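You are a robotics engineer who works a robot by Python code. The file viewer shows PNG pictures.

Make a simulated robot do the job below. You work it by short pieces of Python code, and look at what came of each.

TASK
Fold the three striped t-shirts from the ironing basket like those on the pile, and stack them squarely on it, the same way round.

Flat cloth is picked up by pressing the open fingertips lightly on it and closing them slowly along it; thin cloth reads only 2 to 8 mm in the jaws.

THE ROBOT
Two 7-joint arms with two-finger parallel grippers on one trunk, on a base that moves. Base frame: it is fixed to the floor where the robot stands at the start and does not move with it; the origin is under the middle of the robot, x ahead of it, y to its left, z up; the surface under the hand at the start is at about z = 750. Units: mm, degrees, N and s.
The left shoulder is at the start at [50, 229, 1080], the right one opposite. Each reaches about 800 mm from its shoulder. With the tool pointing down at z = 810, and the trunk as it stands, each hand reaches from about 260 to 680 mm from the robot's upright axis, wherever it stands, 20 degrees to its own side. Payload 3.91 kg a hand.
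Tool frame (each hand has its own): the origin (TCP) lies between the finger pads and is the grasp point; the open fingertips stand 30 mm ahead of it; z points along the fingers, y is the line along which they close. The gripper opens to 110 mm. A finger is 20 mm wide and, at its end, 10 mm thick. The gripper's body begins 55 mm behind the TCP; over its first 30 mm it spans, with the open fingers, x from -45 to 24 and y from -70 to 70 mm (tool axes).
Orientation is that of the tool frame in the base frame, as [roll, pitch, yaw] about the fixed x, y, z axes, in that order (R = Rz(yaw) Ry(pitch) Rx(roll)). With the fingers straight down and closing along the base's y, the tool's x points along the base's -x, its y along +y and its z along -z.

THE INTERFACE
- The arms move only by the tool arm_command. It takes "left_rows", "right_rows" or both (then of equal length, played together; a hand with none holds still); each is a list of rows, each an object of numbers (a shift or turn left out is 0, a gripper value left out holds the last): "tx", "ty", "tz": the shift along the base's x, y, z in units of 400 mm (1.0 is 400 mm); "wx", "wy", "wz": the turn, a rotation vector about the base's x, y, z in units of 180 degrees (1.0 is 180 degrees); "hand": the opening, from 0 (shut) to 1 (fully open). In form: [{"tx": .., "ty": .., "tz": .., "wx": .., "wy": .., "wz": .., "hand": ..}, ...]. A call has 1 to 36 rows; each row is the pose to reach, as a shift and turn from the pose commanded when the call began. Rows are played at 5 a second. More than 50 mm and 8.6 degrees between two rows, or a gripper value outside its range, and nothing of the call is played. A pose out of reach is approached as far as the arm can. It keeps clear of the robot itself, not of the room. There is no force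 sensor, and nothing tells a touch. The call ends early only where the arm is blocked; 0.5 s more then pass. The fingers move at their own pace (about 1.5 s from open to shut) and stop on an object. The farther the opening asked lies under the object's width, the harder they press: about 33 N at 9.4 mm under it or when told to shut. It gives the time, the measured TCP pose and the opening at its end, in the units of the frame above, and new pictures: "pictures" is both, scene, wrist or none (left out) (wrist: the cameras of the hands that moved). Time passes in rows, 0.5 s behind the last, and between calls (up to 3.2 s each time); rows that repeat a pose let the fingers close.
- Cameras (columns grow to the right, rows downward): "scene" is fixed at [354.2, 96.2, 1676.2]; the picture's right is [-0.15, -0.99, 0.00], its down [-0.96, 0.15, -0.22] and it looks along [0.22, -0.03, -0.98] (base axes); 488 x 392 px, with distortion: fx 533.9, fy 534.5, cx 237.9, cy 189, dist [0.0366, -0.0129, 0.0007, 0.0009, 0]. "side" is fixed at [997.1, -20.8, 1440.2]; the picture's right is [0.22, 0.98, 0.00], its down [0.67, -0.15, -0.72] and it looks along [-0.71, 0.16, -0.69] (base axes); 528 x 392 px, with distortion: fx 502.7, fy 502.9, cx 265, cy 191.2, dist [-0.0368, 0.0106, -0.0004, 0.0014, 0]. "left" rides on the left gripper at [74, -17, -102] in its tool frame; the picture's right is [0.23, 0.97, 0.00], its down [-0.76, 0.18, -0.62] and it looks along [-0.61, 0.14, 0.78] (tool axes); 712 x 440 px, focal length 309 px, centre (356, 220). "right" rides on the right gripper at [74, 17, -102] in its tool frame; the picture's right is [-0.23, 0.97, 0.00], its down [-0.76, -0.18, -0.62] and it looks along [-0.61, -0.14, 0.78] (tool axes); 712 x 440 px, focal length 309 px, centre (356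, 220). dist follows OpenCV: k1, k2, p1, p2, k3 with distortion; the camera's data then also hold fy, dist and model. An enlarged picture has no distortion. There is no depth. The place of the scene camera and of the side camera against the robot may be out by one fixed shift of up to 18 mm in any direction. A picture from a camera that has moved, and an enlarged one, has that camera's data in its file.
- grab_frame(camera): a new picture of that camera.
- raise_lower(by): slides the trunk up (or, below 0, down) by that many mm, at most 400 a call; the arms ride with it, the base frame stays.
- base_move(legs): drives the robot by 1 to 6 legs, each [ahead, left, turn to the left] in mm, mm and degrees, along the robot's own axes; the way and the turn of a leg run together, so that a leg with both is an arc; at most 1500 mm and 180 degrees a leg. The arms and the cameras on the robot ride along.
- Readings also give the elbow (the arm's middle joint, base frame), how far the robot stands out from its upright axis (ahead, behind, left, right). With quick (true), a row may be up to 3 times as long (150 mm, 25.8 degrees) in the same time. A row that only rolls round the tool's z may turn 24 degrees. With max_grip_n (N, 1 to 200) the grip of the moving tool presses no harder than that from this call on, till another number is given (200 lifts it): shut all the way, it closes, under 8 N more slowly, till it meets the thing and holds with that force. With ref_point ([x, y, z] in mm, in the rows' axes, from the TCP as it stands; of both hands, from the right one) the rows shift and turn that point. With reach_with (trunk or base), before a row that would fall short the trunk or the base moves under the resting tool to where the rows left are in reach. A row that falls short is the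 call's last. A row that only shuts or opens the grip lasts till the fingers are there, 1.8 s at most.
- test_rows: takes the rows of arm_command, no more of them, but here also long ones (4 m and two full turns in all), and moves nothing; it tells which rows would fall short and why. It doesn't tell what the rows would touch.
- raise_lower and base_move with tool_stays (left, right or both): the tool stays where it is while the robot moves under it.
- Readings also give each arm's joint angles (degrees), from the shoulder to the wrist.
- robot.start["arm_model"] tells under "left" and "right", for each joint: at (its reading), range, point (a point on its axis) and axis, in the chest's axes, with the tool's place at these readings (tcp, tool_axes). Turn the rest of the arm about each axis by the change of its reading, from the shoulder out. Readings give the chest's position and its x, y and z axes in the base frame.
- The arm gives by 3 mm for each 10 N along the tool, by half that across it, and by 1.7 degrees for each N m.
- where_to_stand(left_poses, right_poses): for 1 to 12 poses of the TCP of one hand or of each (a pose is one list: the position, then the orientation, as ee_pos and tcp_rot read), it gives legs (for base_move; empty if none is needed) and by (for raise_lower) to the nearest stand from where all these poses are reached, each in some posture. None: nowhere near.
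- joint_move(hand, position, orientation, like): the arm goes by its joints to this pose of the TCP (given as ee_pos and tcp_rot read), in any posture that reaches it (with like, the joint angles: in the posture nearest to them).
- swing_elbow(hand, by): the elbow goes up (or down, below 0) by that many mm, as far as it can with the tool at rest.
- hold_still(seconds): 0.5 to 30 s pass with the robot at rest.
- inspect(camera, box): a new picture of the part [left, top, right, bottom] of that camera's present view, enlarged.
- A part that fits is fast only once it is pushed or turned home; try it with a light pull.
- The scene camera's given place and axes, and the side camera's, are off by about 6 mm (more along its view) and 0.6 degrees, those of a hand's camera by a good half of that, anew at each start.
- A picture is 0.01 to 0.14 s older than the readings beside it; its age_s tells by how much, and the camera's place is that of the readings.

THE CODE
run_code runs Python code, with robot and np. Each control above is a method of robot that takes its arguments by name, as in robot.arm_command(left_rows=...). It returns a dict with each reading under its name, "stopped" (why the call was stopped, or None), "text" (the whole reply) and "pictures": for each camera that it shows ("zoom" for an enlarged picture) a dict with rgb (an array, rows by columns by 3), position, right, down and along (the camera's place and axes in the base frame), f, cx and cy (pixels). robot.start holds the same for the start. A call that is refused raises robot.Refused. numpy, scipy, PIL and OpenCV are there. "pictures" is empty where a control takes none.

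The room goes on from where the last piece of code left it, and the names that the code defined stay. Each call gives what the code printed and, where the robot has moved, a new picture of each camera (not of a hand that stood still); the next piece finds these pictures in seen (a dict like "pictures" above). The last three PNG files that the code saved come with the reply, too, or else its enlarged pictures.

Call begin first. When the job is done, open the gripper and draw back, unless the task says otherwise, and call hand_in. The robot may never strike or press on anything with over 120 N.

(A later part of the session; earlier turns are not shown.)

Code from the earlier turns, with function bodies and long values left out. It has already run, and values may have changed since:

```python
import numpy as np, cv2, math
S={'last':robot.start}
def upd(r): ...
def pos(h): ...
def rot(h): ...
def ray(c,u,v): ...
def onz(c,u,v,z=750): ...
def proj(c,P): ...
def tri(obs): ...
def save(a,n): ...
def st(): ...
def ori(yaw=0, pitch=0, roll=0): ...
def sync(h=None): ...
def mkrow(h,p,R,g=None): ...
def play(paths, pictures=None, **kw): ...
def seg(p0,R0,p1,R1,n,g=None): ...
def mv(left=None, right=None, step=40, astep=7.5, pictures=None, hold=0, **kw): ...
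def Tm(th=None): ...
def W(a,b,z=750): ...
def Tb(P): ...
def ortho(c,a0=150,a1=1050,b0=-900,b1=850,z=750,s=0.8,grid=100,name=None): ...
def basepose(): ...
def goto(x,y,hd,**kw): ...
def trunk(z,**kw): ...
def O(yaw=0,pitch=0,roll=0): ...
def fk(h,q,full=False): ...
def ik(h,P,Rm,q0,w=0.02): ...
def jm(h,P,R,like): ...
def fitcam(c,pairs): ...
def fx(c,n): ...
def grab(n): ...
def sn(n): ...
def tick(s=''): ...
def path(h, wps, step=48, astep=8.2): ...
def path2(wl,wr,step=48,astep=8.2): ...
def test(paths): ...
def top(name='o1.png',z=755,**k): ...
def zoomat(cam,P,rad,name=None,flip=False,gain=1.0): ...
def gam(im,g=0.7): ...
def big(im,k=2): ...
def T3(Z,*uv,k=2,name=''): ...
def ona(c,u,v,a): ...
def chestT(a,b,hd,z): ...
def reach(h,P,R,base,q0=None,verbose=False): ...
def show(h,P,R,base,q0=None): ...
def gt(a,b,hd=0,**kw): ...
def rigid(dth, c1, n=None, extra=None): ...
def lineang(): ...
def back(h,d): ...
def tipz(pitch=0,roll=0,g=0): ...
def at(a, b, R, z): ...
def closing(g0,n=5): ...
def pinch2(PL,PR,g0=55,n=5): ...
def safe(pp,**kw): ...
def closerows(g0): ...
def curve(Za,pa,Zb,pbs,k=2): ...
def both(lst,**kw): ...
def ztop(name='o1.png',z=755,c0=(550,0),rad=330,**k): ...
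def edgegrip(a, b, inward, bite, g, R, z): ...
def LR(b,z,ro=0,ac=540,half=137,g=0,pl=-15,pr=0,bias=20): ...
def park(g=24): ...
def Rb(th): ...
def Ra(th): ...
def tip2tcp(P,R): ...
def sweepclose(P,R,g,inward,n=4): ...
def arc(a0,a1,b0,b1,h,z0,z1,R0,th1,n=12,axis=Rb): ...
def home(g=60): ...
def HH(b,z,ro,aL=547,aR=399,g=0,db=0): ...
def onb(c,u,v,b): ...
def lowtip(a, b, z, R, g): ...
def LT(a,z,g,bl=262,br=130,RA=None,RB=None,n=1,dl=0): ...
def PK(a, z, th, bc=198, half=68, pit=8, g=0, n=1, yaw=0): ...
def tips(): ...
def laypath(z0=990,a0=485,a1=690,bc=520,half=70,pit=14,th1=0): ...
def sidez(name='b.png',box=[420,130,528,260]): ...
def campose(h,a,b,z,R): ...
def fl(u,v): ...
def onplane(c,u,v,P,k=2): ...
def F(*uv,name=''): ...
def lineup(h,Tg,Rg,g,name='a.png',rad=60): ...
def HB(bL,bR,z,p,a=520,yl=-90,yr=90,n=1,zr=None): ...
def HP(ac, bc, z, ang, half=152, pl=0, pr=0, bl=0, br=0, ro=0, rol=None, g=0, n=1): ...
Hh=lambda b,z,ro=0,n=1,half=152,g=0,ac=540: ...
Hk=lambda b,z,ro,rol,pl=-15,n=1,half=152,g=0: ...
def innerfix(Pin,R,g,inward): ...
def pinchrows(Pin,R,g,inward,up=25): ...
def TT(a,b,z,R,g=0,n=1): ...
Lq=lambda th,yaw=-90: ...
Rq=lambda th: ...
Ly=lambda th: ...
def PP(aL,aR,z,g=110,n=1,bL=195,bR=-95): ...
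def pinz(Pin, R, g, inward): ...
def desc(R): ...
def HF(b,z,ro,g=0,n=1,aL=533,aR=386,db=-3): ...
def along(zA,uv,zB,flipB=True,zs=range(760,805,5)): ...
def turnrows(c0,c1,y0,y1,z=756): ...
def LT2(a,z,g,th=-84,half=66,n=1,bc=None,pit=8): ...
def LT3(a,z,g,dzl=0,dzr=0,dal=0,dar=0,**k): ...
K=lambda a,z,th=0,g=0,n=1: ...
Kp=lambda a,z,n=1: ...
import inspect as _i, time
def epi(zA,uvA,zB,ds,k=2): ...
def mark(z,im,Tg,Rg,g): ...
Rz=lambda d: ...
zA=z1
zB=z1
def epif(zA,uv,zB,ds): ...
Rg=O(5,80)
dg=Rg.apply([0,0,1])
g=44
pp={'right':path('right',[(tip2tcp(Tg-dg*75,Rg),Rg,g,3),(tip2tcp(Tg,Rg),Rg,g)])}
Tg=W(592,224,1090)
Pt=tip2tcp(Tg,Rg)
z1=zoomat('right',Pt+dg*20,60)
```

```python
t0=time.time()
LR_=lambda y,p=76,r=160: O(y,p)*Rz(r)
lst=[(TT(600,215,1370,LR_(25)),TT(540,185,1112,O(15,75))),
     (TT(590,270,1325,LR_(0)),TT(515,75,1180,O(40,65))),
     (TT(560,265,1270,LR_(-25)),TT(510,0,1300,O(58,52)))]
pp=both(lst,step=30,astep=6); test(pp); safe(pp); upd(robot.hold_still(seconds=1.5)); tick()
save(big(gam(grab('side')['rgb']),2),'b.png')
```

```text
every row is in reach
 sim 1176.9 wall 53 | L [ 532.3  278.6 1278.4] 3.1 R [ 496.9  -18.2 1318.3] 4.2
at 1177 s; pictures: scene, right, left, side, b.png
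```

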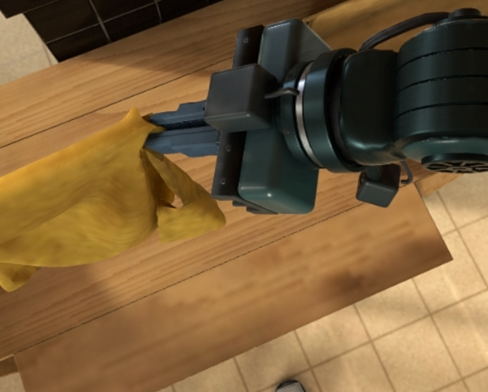

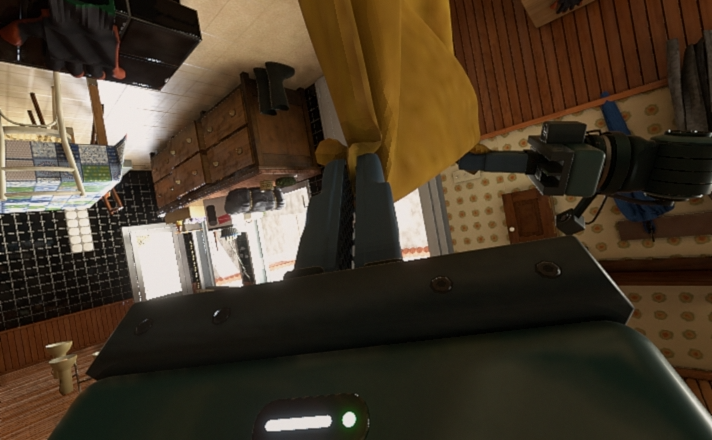

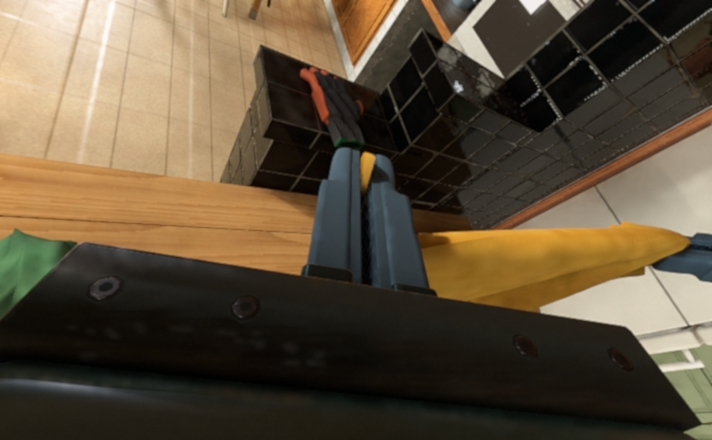

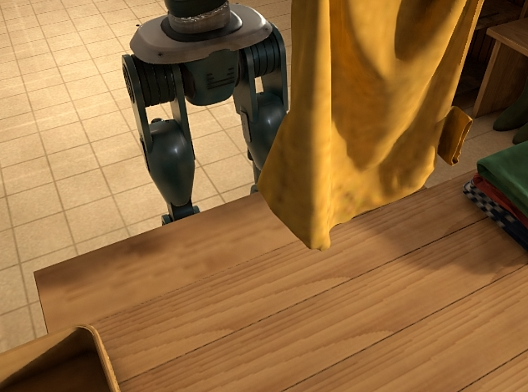

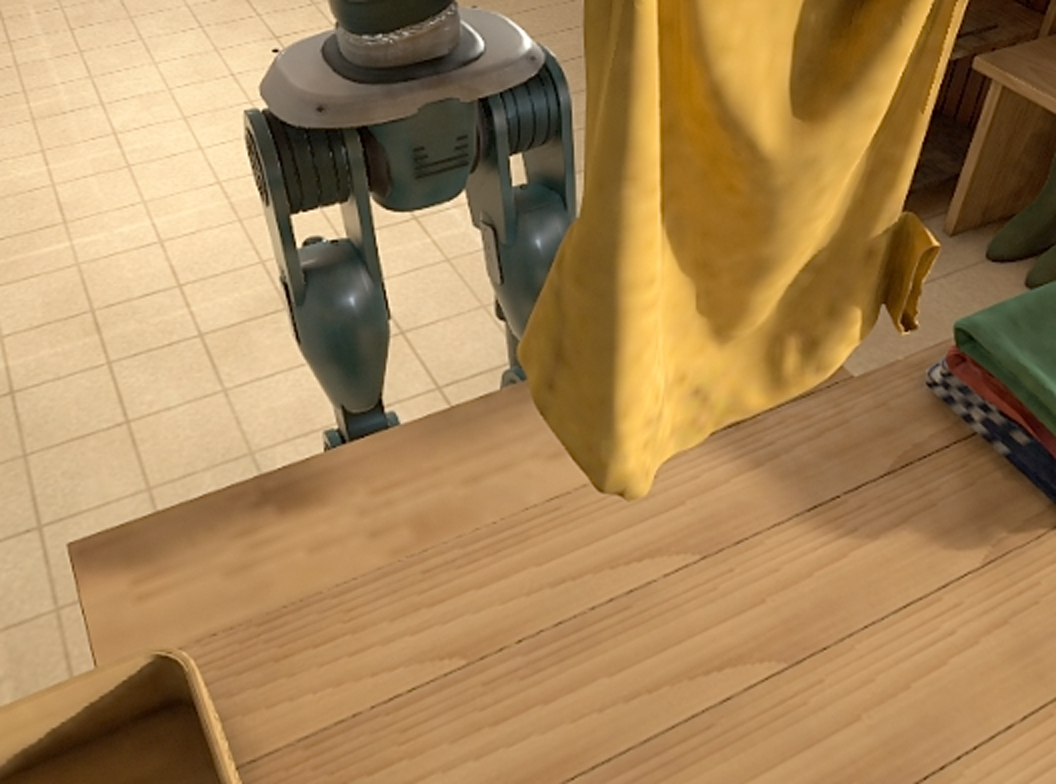

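```python
t0=time.time()
zs=sidez(None,[300,170,440,274]); save(gam(zs['rgb']),'c.png')
RrA=O(75,55)
lst=[(TT(545,200,1190,LR_(-30,70)),TT(515,10,1365,O(68,54))),
     (TT(530,115,1110,LR_(-35,62)),TT(520,20,1395,RrA)),
     (TT(530,112,1108,LR_(-35,62),14),TT(520,20,1395,RrA)),
     (TT(528,112,1106,LR_(-35,62),30),TT(520,20,1395,RrA)),
     (TT(500,130,1095,LR_(-35,62),40),TT(520,20,1395,RrA)),
     (TT(440,220,1110,LR_(-40,62),60),TT(520,20,1395,RrA))]
pp=both(lst,step=35); test(pp); safe(pp)
pp={'left':[TT(440+10*k/8,220,1110+20*k/8,O(-40-20*k/8,62+6*k/8)*Rz(160-20*k),80)[:3] for k in range(1,9)]}; test(pp); safe(pp)
upd(robot.hold_still(seconds=1.0))
Pt=pos('right')+rot('right').apply([0,0,30])
z1=zoomat('left',Pt+[0,0,-290],200); save(big(gam(z1['rgb'][::-1,::-1]),2),'a.png'); save(big(gam(grab('scene')['rgb']),2),'b.png'); tick(); print(S['last']['left_joint angles'])
```

```text
every row is in reach
every row is in reach
Traceback (most recent call last):
  File "code257", line 11, in <module>
    pp={'left':[TT(440+10*k/8,220,1110+20*k/8,O(-40-20*k/8,62+6*k/8)*Rz(160-20*k),80)[:3] for k in range(1,9)]}; test(pp); safe(pp)
                                                                                                                           ~~~~^^^^
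  File "code52", line 7, in safe
    r=play(pp,**kw)
  File "code3", line 21, in play
    r=upd(robot.arm_command(**a,**kw))
          ~~~~~~~~~~~~~~~~~^^^^^^^^^^
Refused: row 1 steps farther than a row can; nothing moved
at 1186 s; pictures: scene, right, left, side, c.png
```

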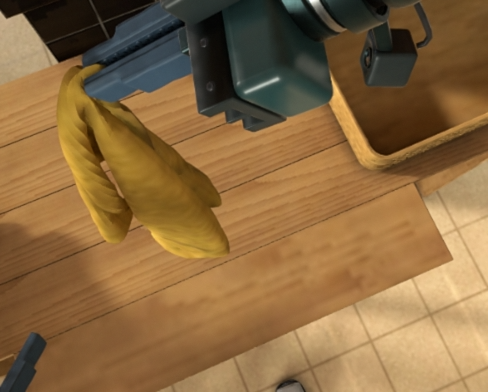

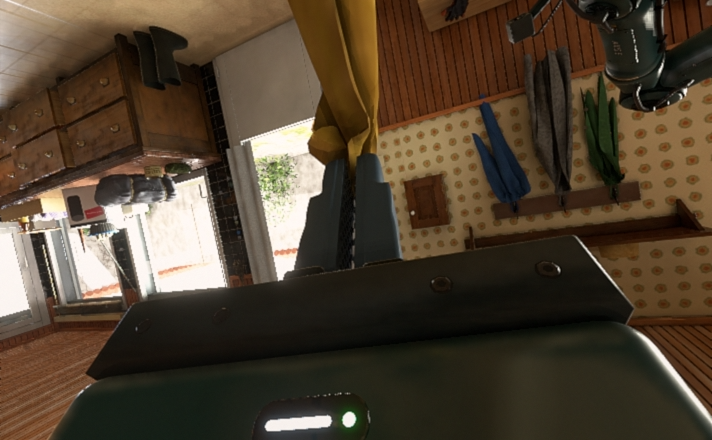

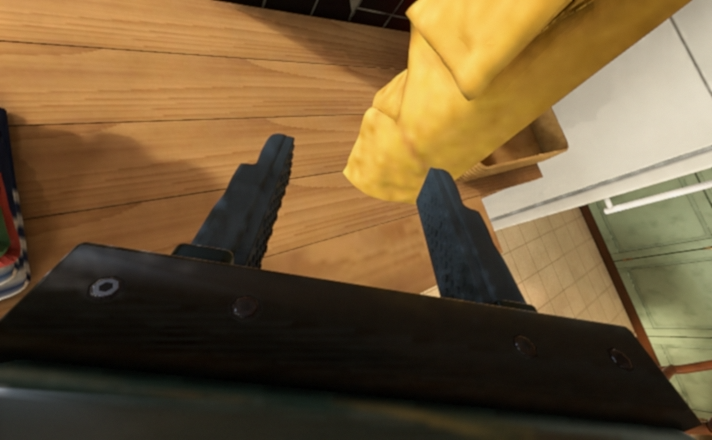

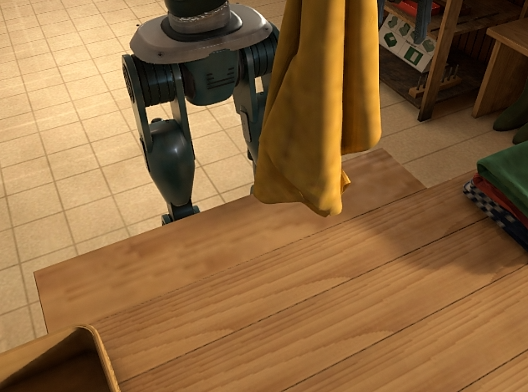

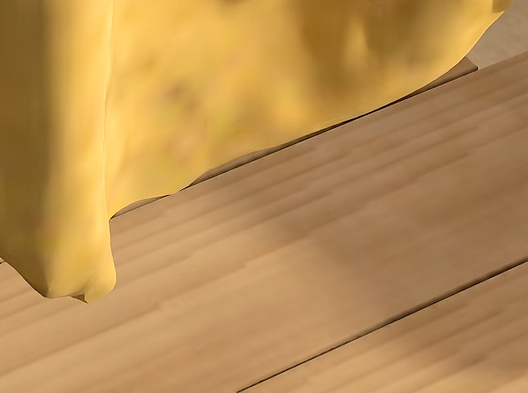

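```python
t0=time.time()
pp={'left':path('left',[TT(440,240,1115,O(-45,64)*Rz(80),80),TT(450,240,1130,O(-60,68),80)])}; test(pp); safe(pp)
Pt=pos('right')+rot('right').apply([0,0,30])
z1=zoomat('left',Pt+[0,0,-290],170); save(big(gam(z1['rgb'][::-1,::-1]),2),'a.png'); z2=zoomat('scene',W(520,70,1130),110); save(big(gam(z2['rgb']),2),'b.png'); tick(); print(S['last']['left_joint angles'])
```

```text
every row is in reach
 sim 1195.0 wall 108 | L [ 433.8  265.  1141.9] 79.7 R [ 513.2   -2.8 1412.9] 4.1
[95.5, 83.0, -109.1, 129.6, 129.1, -16.1, -50.7]
at 1195 s; pictures: scene, left, side, a.png, b.png
```

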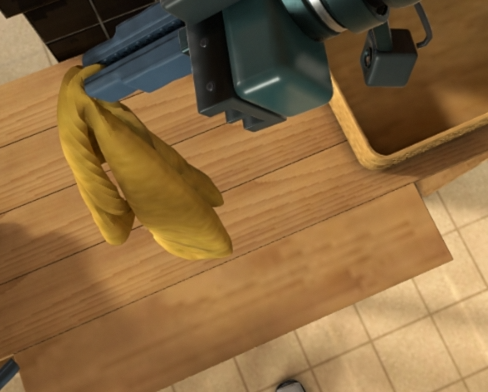

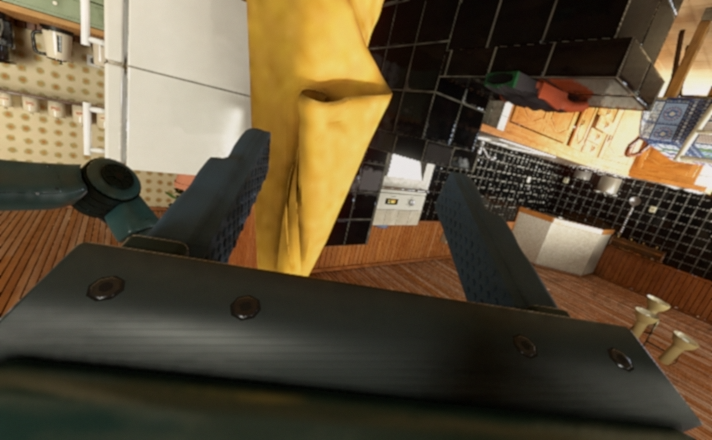

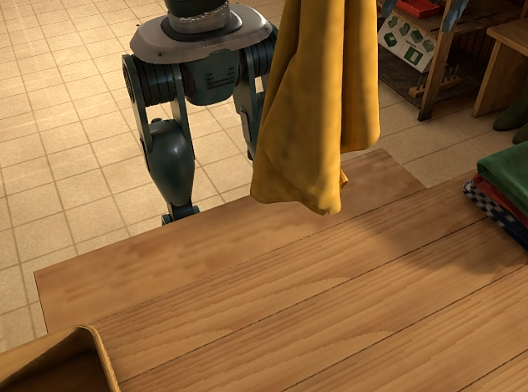

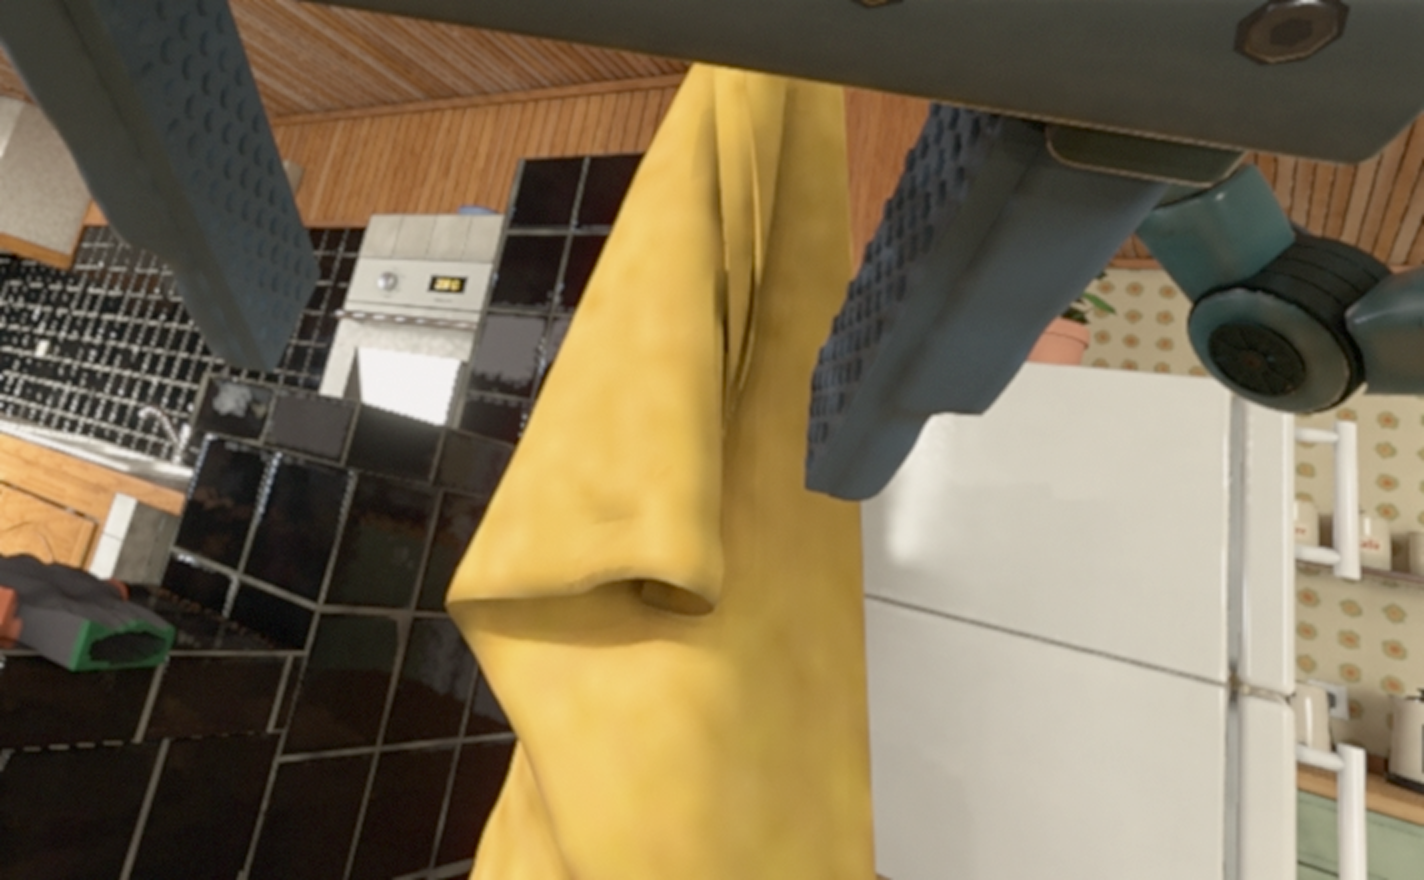

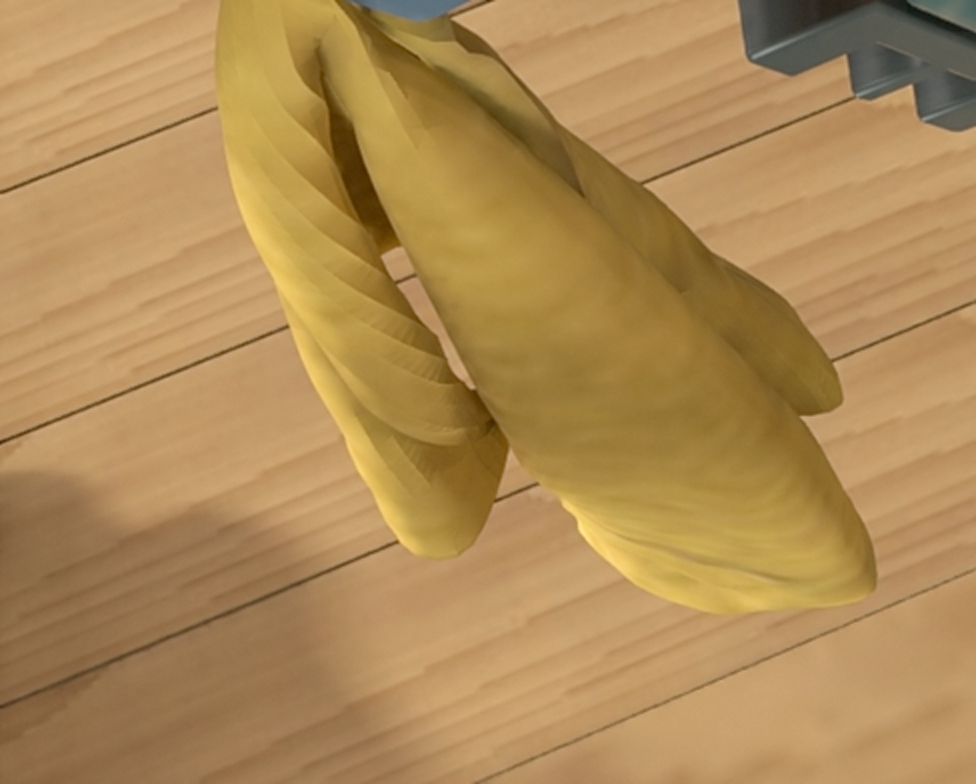

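```python
t0=time.time()
zA=z1; zS=z2
Rv_=O(-35,88); pl={'left':path('left',[TT(440,200,1080,O(-45,60),80),(campose('left',370,160,960,Rv_),Rv_,70)])}; test(pl); safe(pl)
z1=zoomat('left',W(500,70,1085),90); save(big(gam(z1['rgb'][::-1,::-1]),2),'a.png'); tick(); print(S['last']['left_joint angles'])
```

```text
every row is in reach
 sim 1197.5 wall 32 | L [ 462.   114.9 1029.9] 69.9 R [ 513.3   -2.8 1413. ] 4.1
[43.5, 42.7, -88.7, 119.3, -51.5, -45.2, 101.1]
at 1198 s; pictures: scene, left, side, a.png
```

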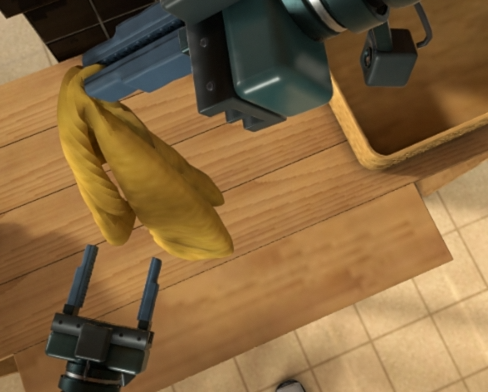

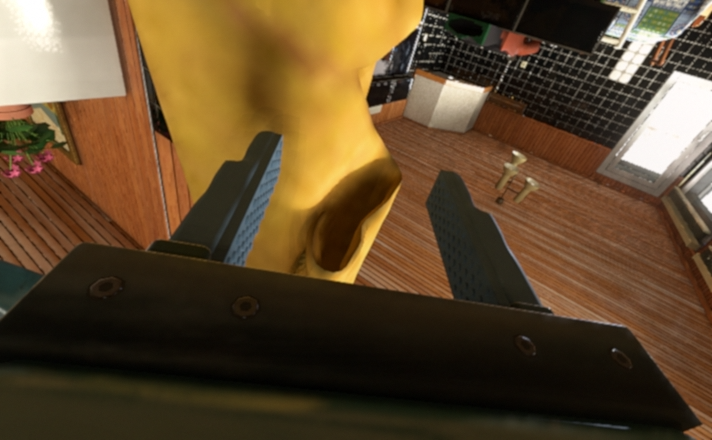

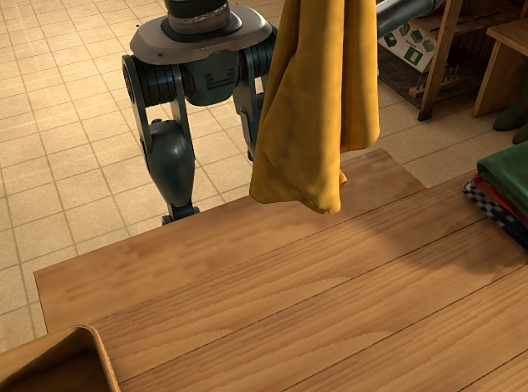

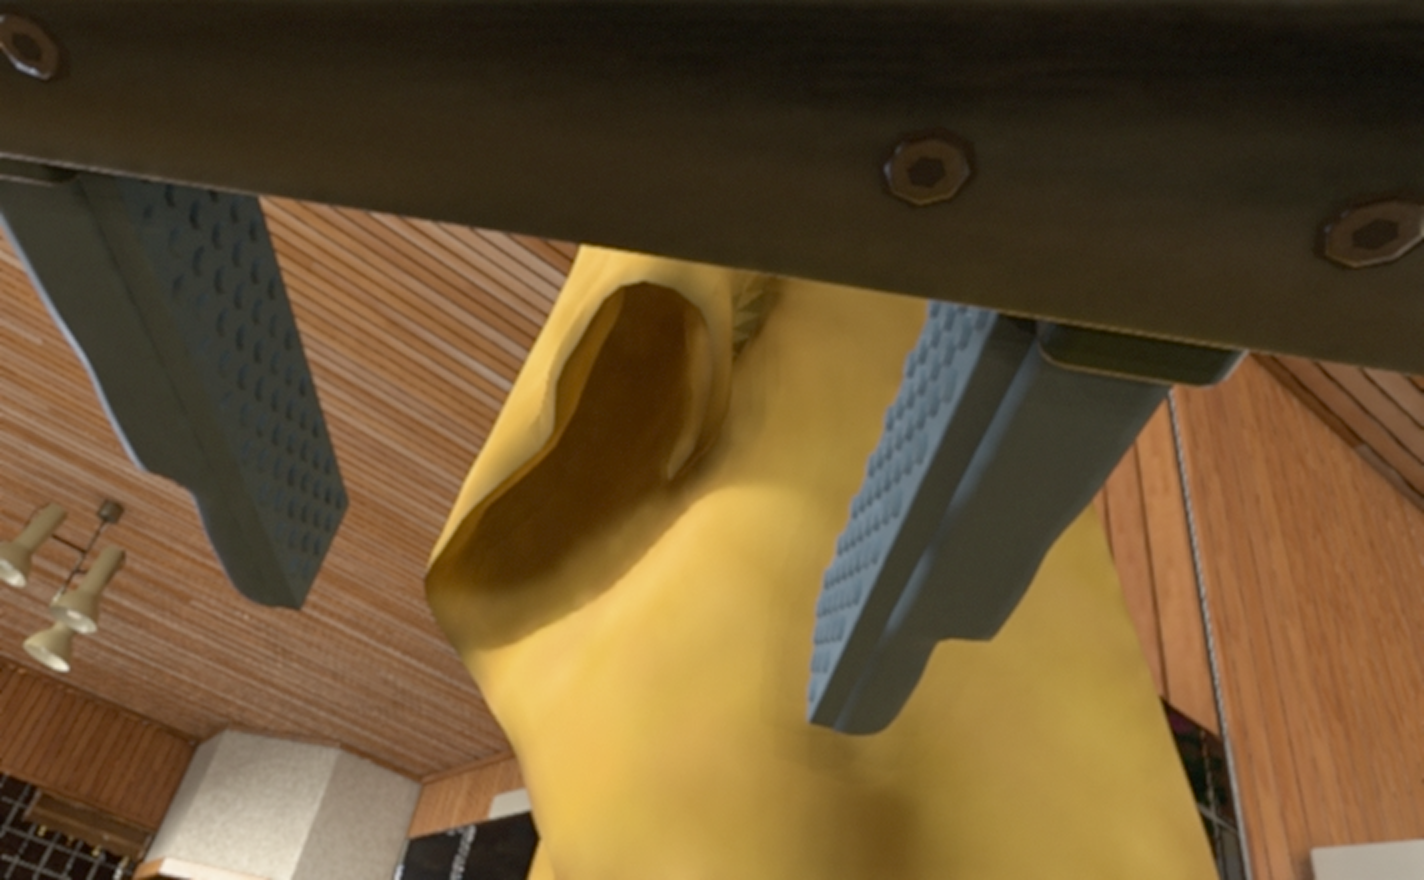

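```python
Z=[zA,z1]; zB=z1
F((450,603),(425,580),name='far bend'); F((642,598),(668,478),name='corner'); F((655,578),(640,282),name='near end'); F((716,600),(725,370),name='curl right'); F((570,588),(548,435),name='flap mid')
for p in (115,125,135):
    for yw in (-10,-30):
        show('left',tip2tcp(W(525,90,1105),O(yw,p)),O(yw,p),(25,85,0,1275),S['last']['left_joint angles'])
```

```text
far bend [ 582.9   89.3 1068.3] [0.6 0.6]
corner [ 520.    65.4 1085.9] [0.5 0.5]
near end [ 493.1  101.7 1097.5] [4.4 4.4]
curl right [ 488.7   76.7 1092. ] [0.3 0.3]
flap mid [ 530.9   92.4 1085.8] [1.7 1.7]
l [ 498.   95. 1092.] err 0 clear 306 ext 411 [ 39.  23. -85. 103. -76. -74. 103.]
l [ 501.  104. 1092.] err 0 clear 344 ext 402 [ 46.  34. -89. 105. -82. -58. 124.]
l [ 501.   94. 1088.] err 0 clear 321 ext 446 [ 41.  20. -88.  94. -86. -79. 112.]
l [ 504.  102. 1088.] err 0 clear 357 ext 438 [ 48.  29. -94.  96. -92. -69. 134.]
l [ 504.   94. 1084.] err 0 clear 340 ext 483 [ 44.  17. -92.  83. -94. -86. 121.]
l [ 507.  101. 1084.] err 0 clear 371 ext 476 [ 50.  24. -98.  85. -99. -80. 141.]
at 1198 s; pictures: none, as the robot has not moved
```

```python
t0=time.time()
Rg=O(-12,130); g=26; dg=Rg.apply([0,0,1]); Tg=W(530,98,1108)
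pp={'left':path('left',[TT(480,115,1020,O(-25,105),g),(tip2tcp(Tg-[0,0,50]-dg*10,Rg),Rg,g,3),(tip2tcp(Tg,Rg),Rg,g)])}; test(pp)
safe({'left':path('left',[TT(480,115,1020,O(-25,105),g),(tip2tcp(Tg-[0,0,50]-dg*10,Rg),Rg,g,3)])})
z1=lineup('left',Tg,Rg,g,'a.png',70); tick(); print(S['last']['left_joint angles'])
```

```text
every row is in reach
 sim 1199.9 wall 24 | L [ 499.6  104.5 1032.9] 26.2 R [ 513.3   -2.7 1412.9] 4.1
[34.2, 17.7, -84.3, 79.9, -101.6, -79.5, 126.6]
at 1200 s; pictures: scene, left, side, a.png
```

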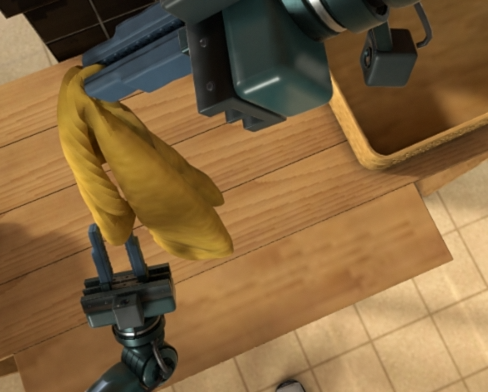

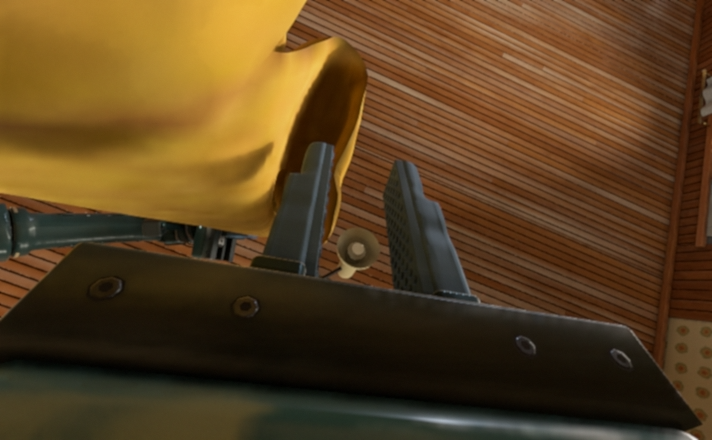

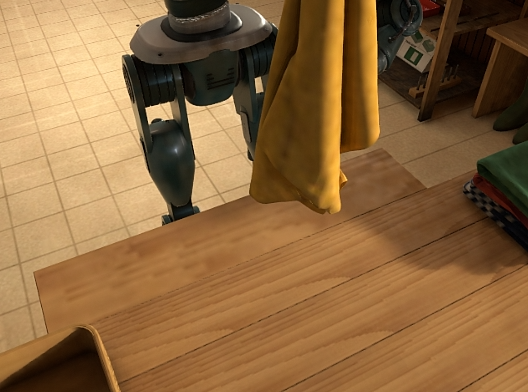

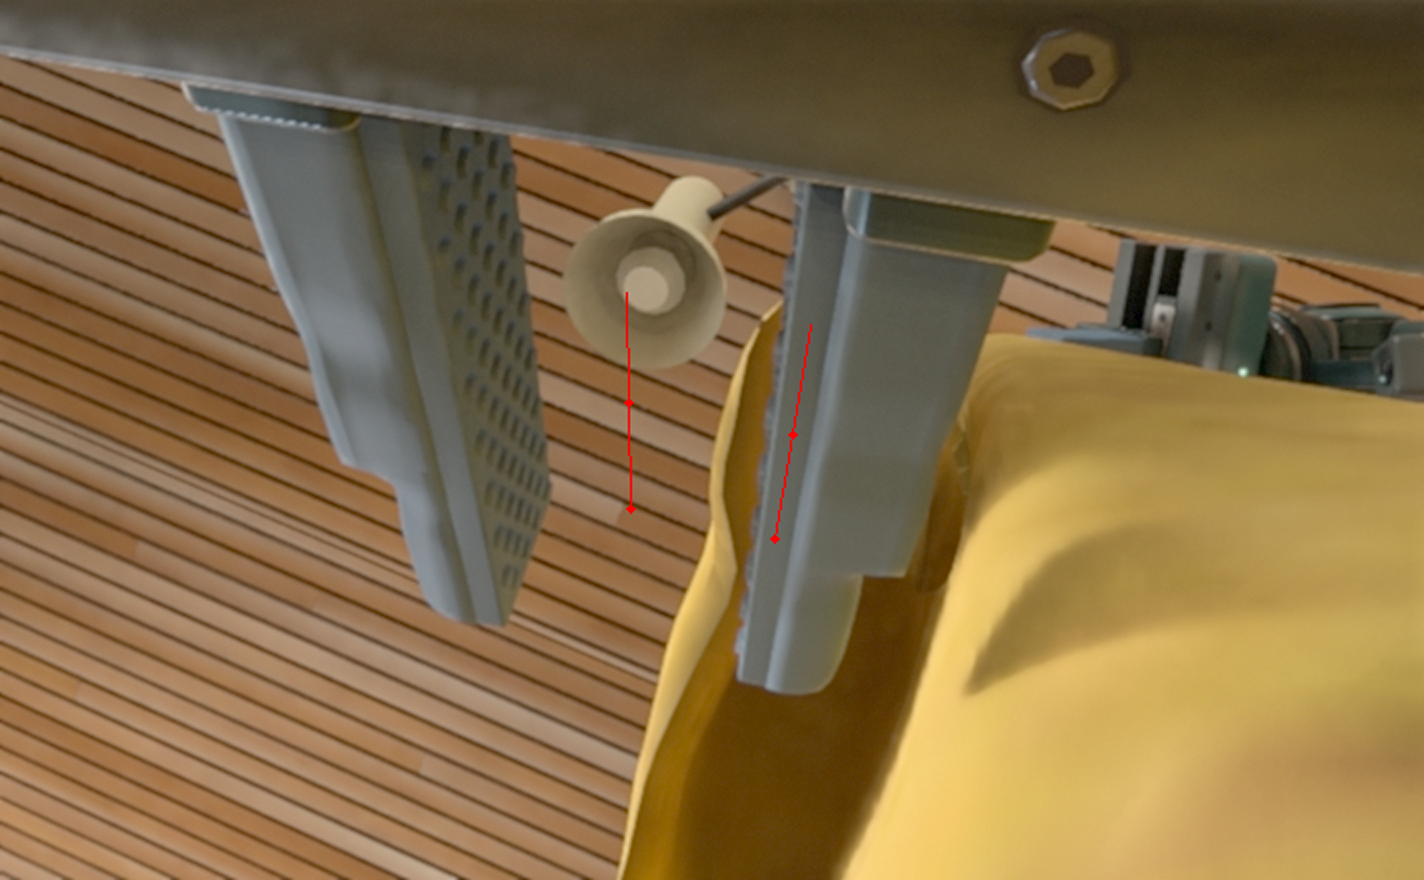

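```python
t0=time.time()
Tg=W(530,94,1109); Pt=tip2tcp(Tg,Rg); R2=O(-35,125)
safe({'left':path('left',[(Pt-[0,0,25],Rg,g,2),(Pt,Rg,g,3),(Pt,Rg,12),(Pt,Rg,0,2),TT(530,130,1115,O(-22,128),0,2),TT(530,185,1140,R2,0,3),TT(530,185,1140,R2,0,3)])})
z1=zoomat('left',W(510,170,1140),90); save(big(gam(z1['rgb'][::-1,::-1]),2),'a.png'); z2=zoomat('scene',W(510,150,1140),90); save(big(gam(z2['rgb']),2),'b.png'); tick()
```

```text
sim 1204.6 wall 71 | L [ 509.3  200.6 1123.9] 2.8 R [ 513.4   -2.8 1412.7] 4.1
at 1207 s; pictures: scene, left, side, a.png, b.png
```

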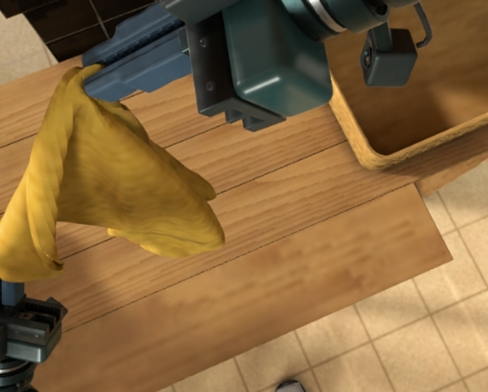

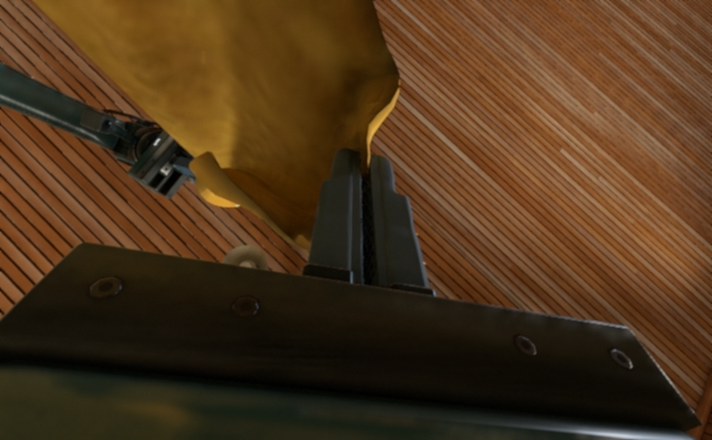

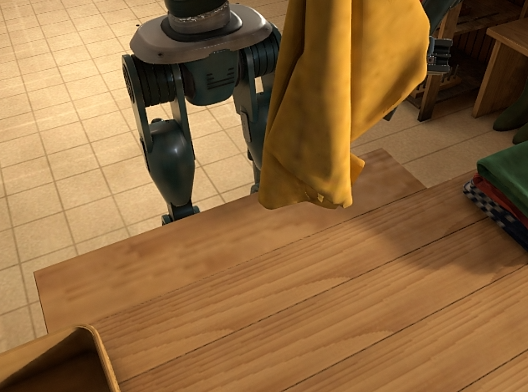

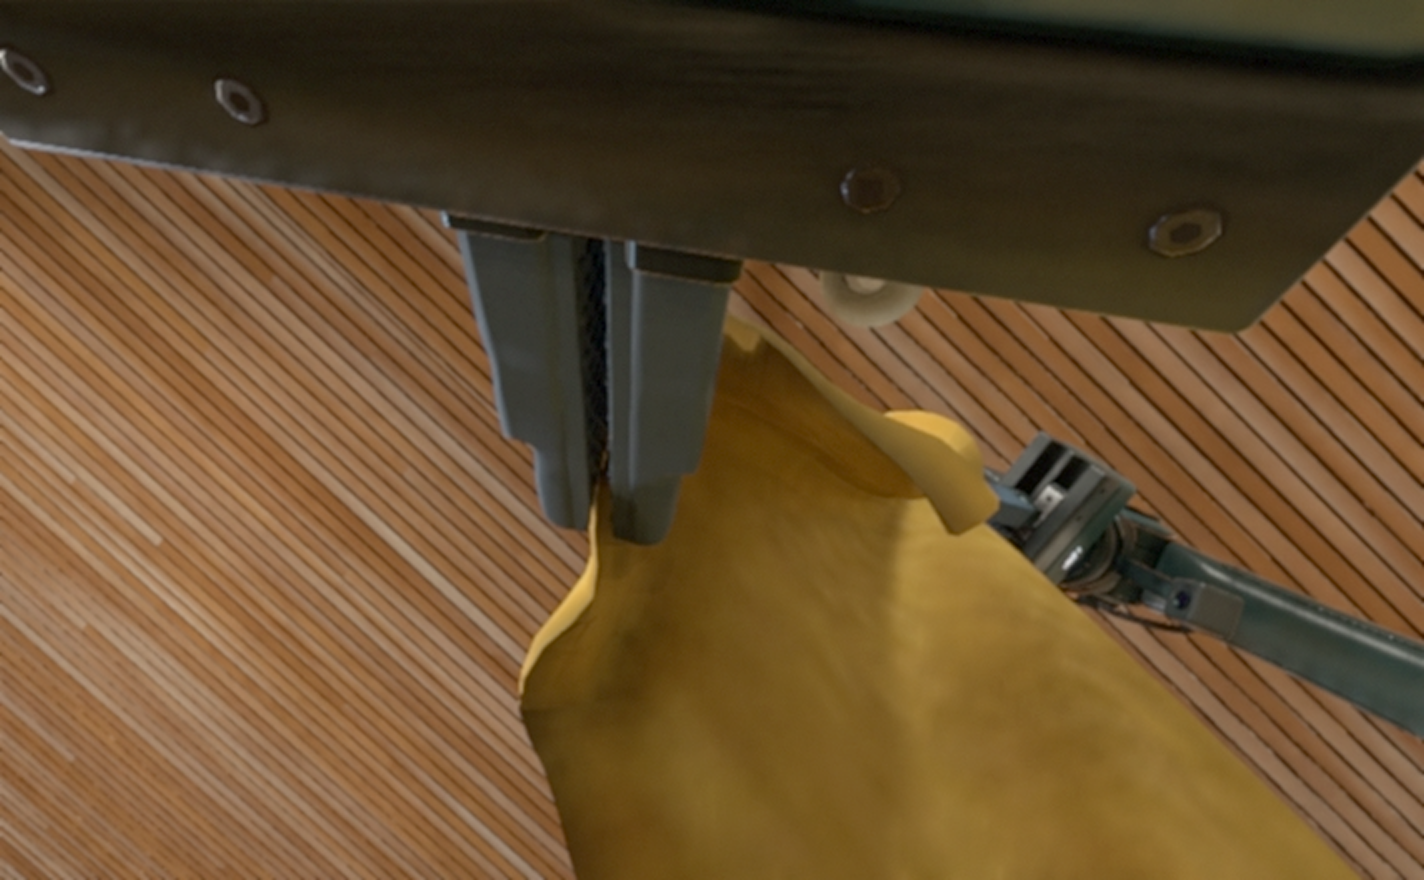

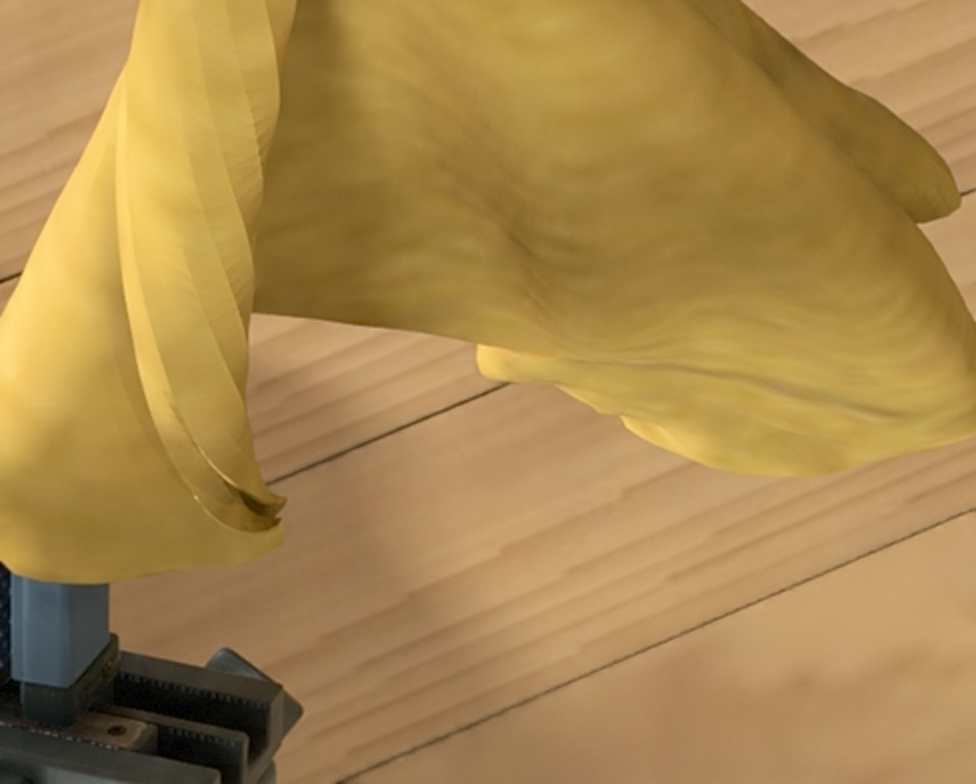

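```python
t0=time.time()
G=np.array([520,20,1395.])
def onrad(a,b,r=290): return G[2]-np.sqrt(r*r-(a-G[0])**2-(b-G[1])**2)
R3=O(-60,125)
pp={'left':path('left',[TT(528,150,onrad(528,150,293),R3,0,4),TT(526,118,onrad(526,118,291),R3,0,3),TT(526,118,onrad(526,118,291),R3,9,2),TT(516,134,onrad(516,134,290),R3,9,3),TT(506,150,onrad(506,150,289),R3,9,3)])}
test(pp); safe(pp)
z1=zoomat('left',W(505,150,1135),70); save(big(gam(z1['rgb'][::-1,::-1]),2),'a.png'); z2=zoomat('scene',W(505,140,1135),70); save(big(gam(z2['rgb']),2),'b.png'); tick()
```

```text
left hand would fall short: row 4, 5, 6, 7, 11 (row 4: joint 7 at its end (1 is at the shoulder); short by 5.0 mm and 5.0 degrees; another posture of the arm reaches the last pose; with reach_with the robot looks for a place from which the rows are in reach)
Traceback (most recent call last):
  File "code263", line 6, in <module>
    test(pp); safe(pp)
              ~~~~^^^^
  File "code52", line 6, in safe
    if 'short' in tx: raise RuntimeError('NOT PLAYED: '+tx)
                      ^^^^^^^^^^^^^^^^^^^^^^^^^^^^^^^^^^^^^
RuntimeError: NOT PLAYED: left hand would fall short: row 4, 5, 6, 7, 11 (row 4: joint 7 at its end (1 is at the shoulder); short by 5.0 mm and 5.0 degrees; another posture of the arm reaches the last pose; with reach_with the robot looks for a place from which the rows are in reach)
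at 1207 s; pictures: scene, side
```

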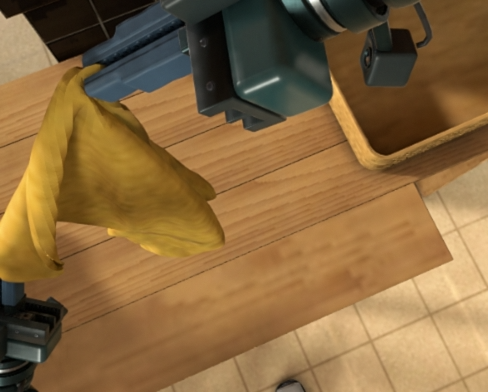

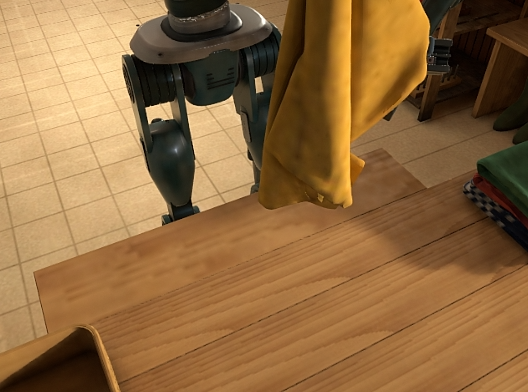

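```python
t0=time.time()
R3=O(-44,124)
pp={'left':path('left',[TT(530,150,onrad(530,150,293),R3,0,3),TT(528,114,onrad(528,114,291),R3,0,3),TT(528,114,onrad(528,114,291),R3,9,2),TT(513,129,onrad(513,129,289),R3,9,3),TT(498,143,onrad(498,143,288),R3,9,3)])}
test(pp); safe(pp)
z1=zoomat('left',W(495,145,1135),70); save(big(gam(z1['rgb'][::-1,::-1]),2),'a.png'); z2=zoomat('scene',W(495,140,1135),70); save(big(gam(z2['rgb']),2),'b.png'); tick()
```

```text
every row is in reach
 sim 1210.6 wall 44 | L [ 479.2  159.4 1118.4] 9.0 R [ 513.3   -2.8 1412.9] 4.1
at 1211 s; pictures: scene, left, side, a.png, b.png
```

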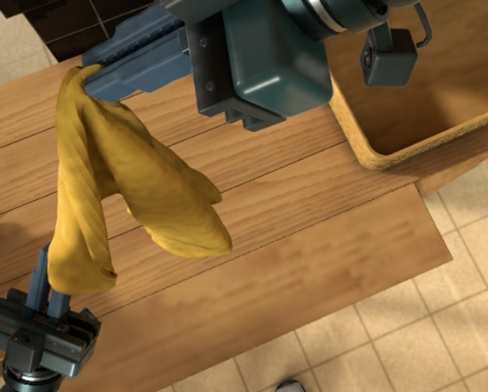

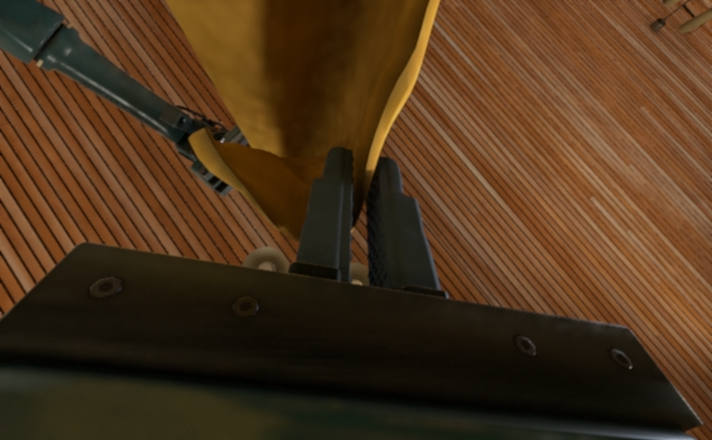

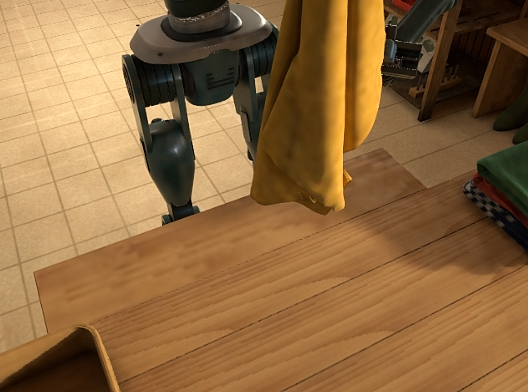

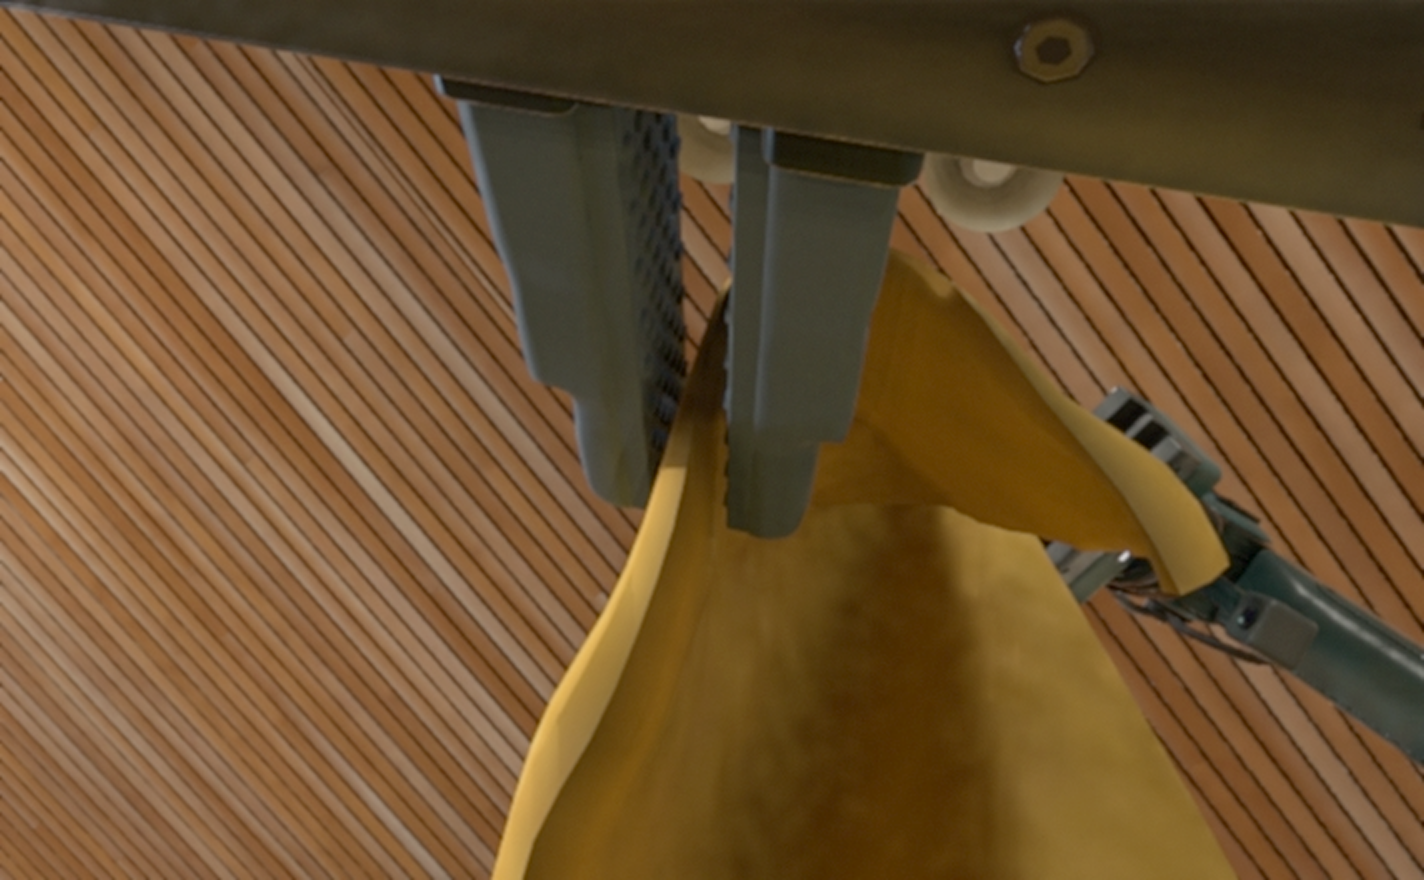

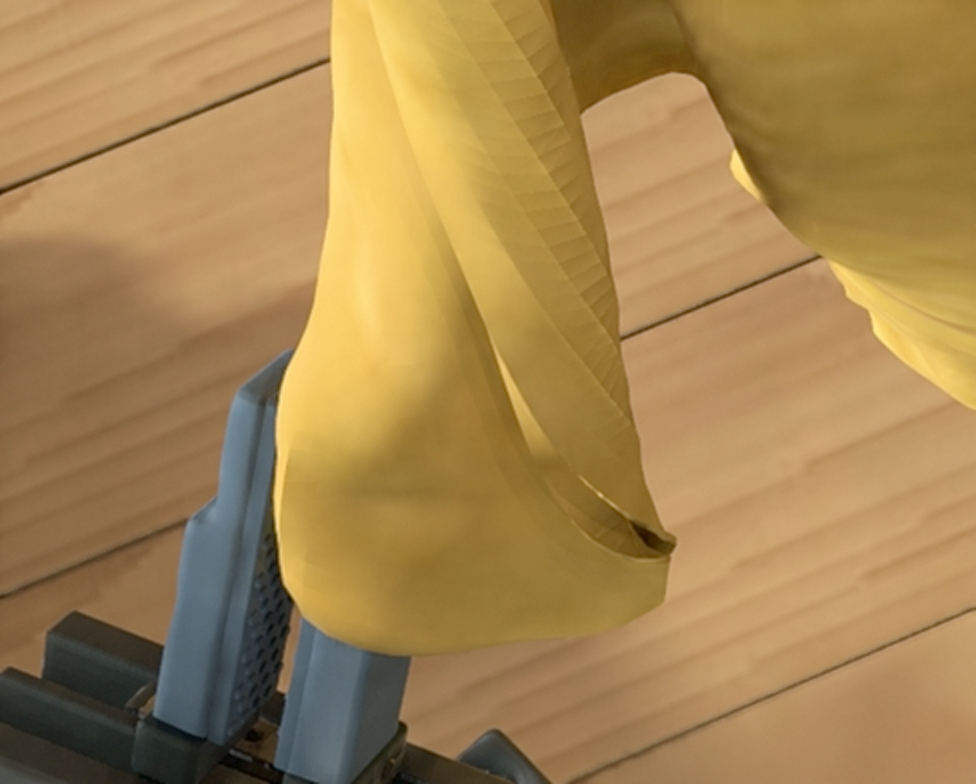

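```python
t0=time.time()
R4=O(-46,120)
pp={'left':path('left',[TT(484,163,onrad(484,163,286),R3,9,3),TT(472,186,onrad(472,186,284),R4,9,3),TT(464,205,onrad(464,205,283),R4,9,3)])}
test(pp); safe(pp); Pt=pos('left')
z1=zoomat('left',Pt+dg*15,70); save(big(gam(z1['rgb'][::-1,::-1]),2),'a.png'); z2=zoomat('scene',Pt,90); save(gam(z2['rgb']),'b.png'); tick()
```

```text
every row is in reach
 sim 1213.3 wall 56 | L [ 444.3  224.4 1174.1] 9.0 R [ 513.3   -2.7 1412.9] 4.1
at 1216 s; pictures: scene, left, side, a.png, b.png
```

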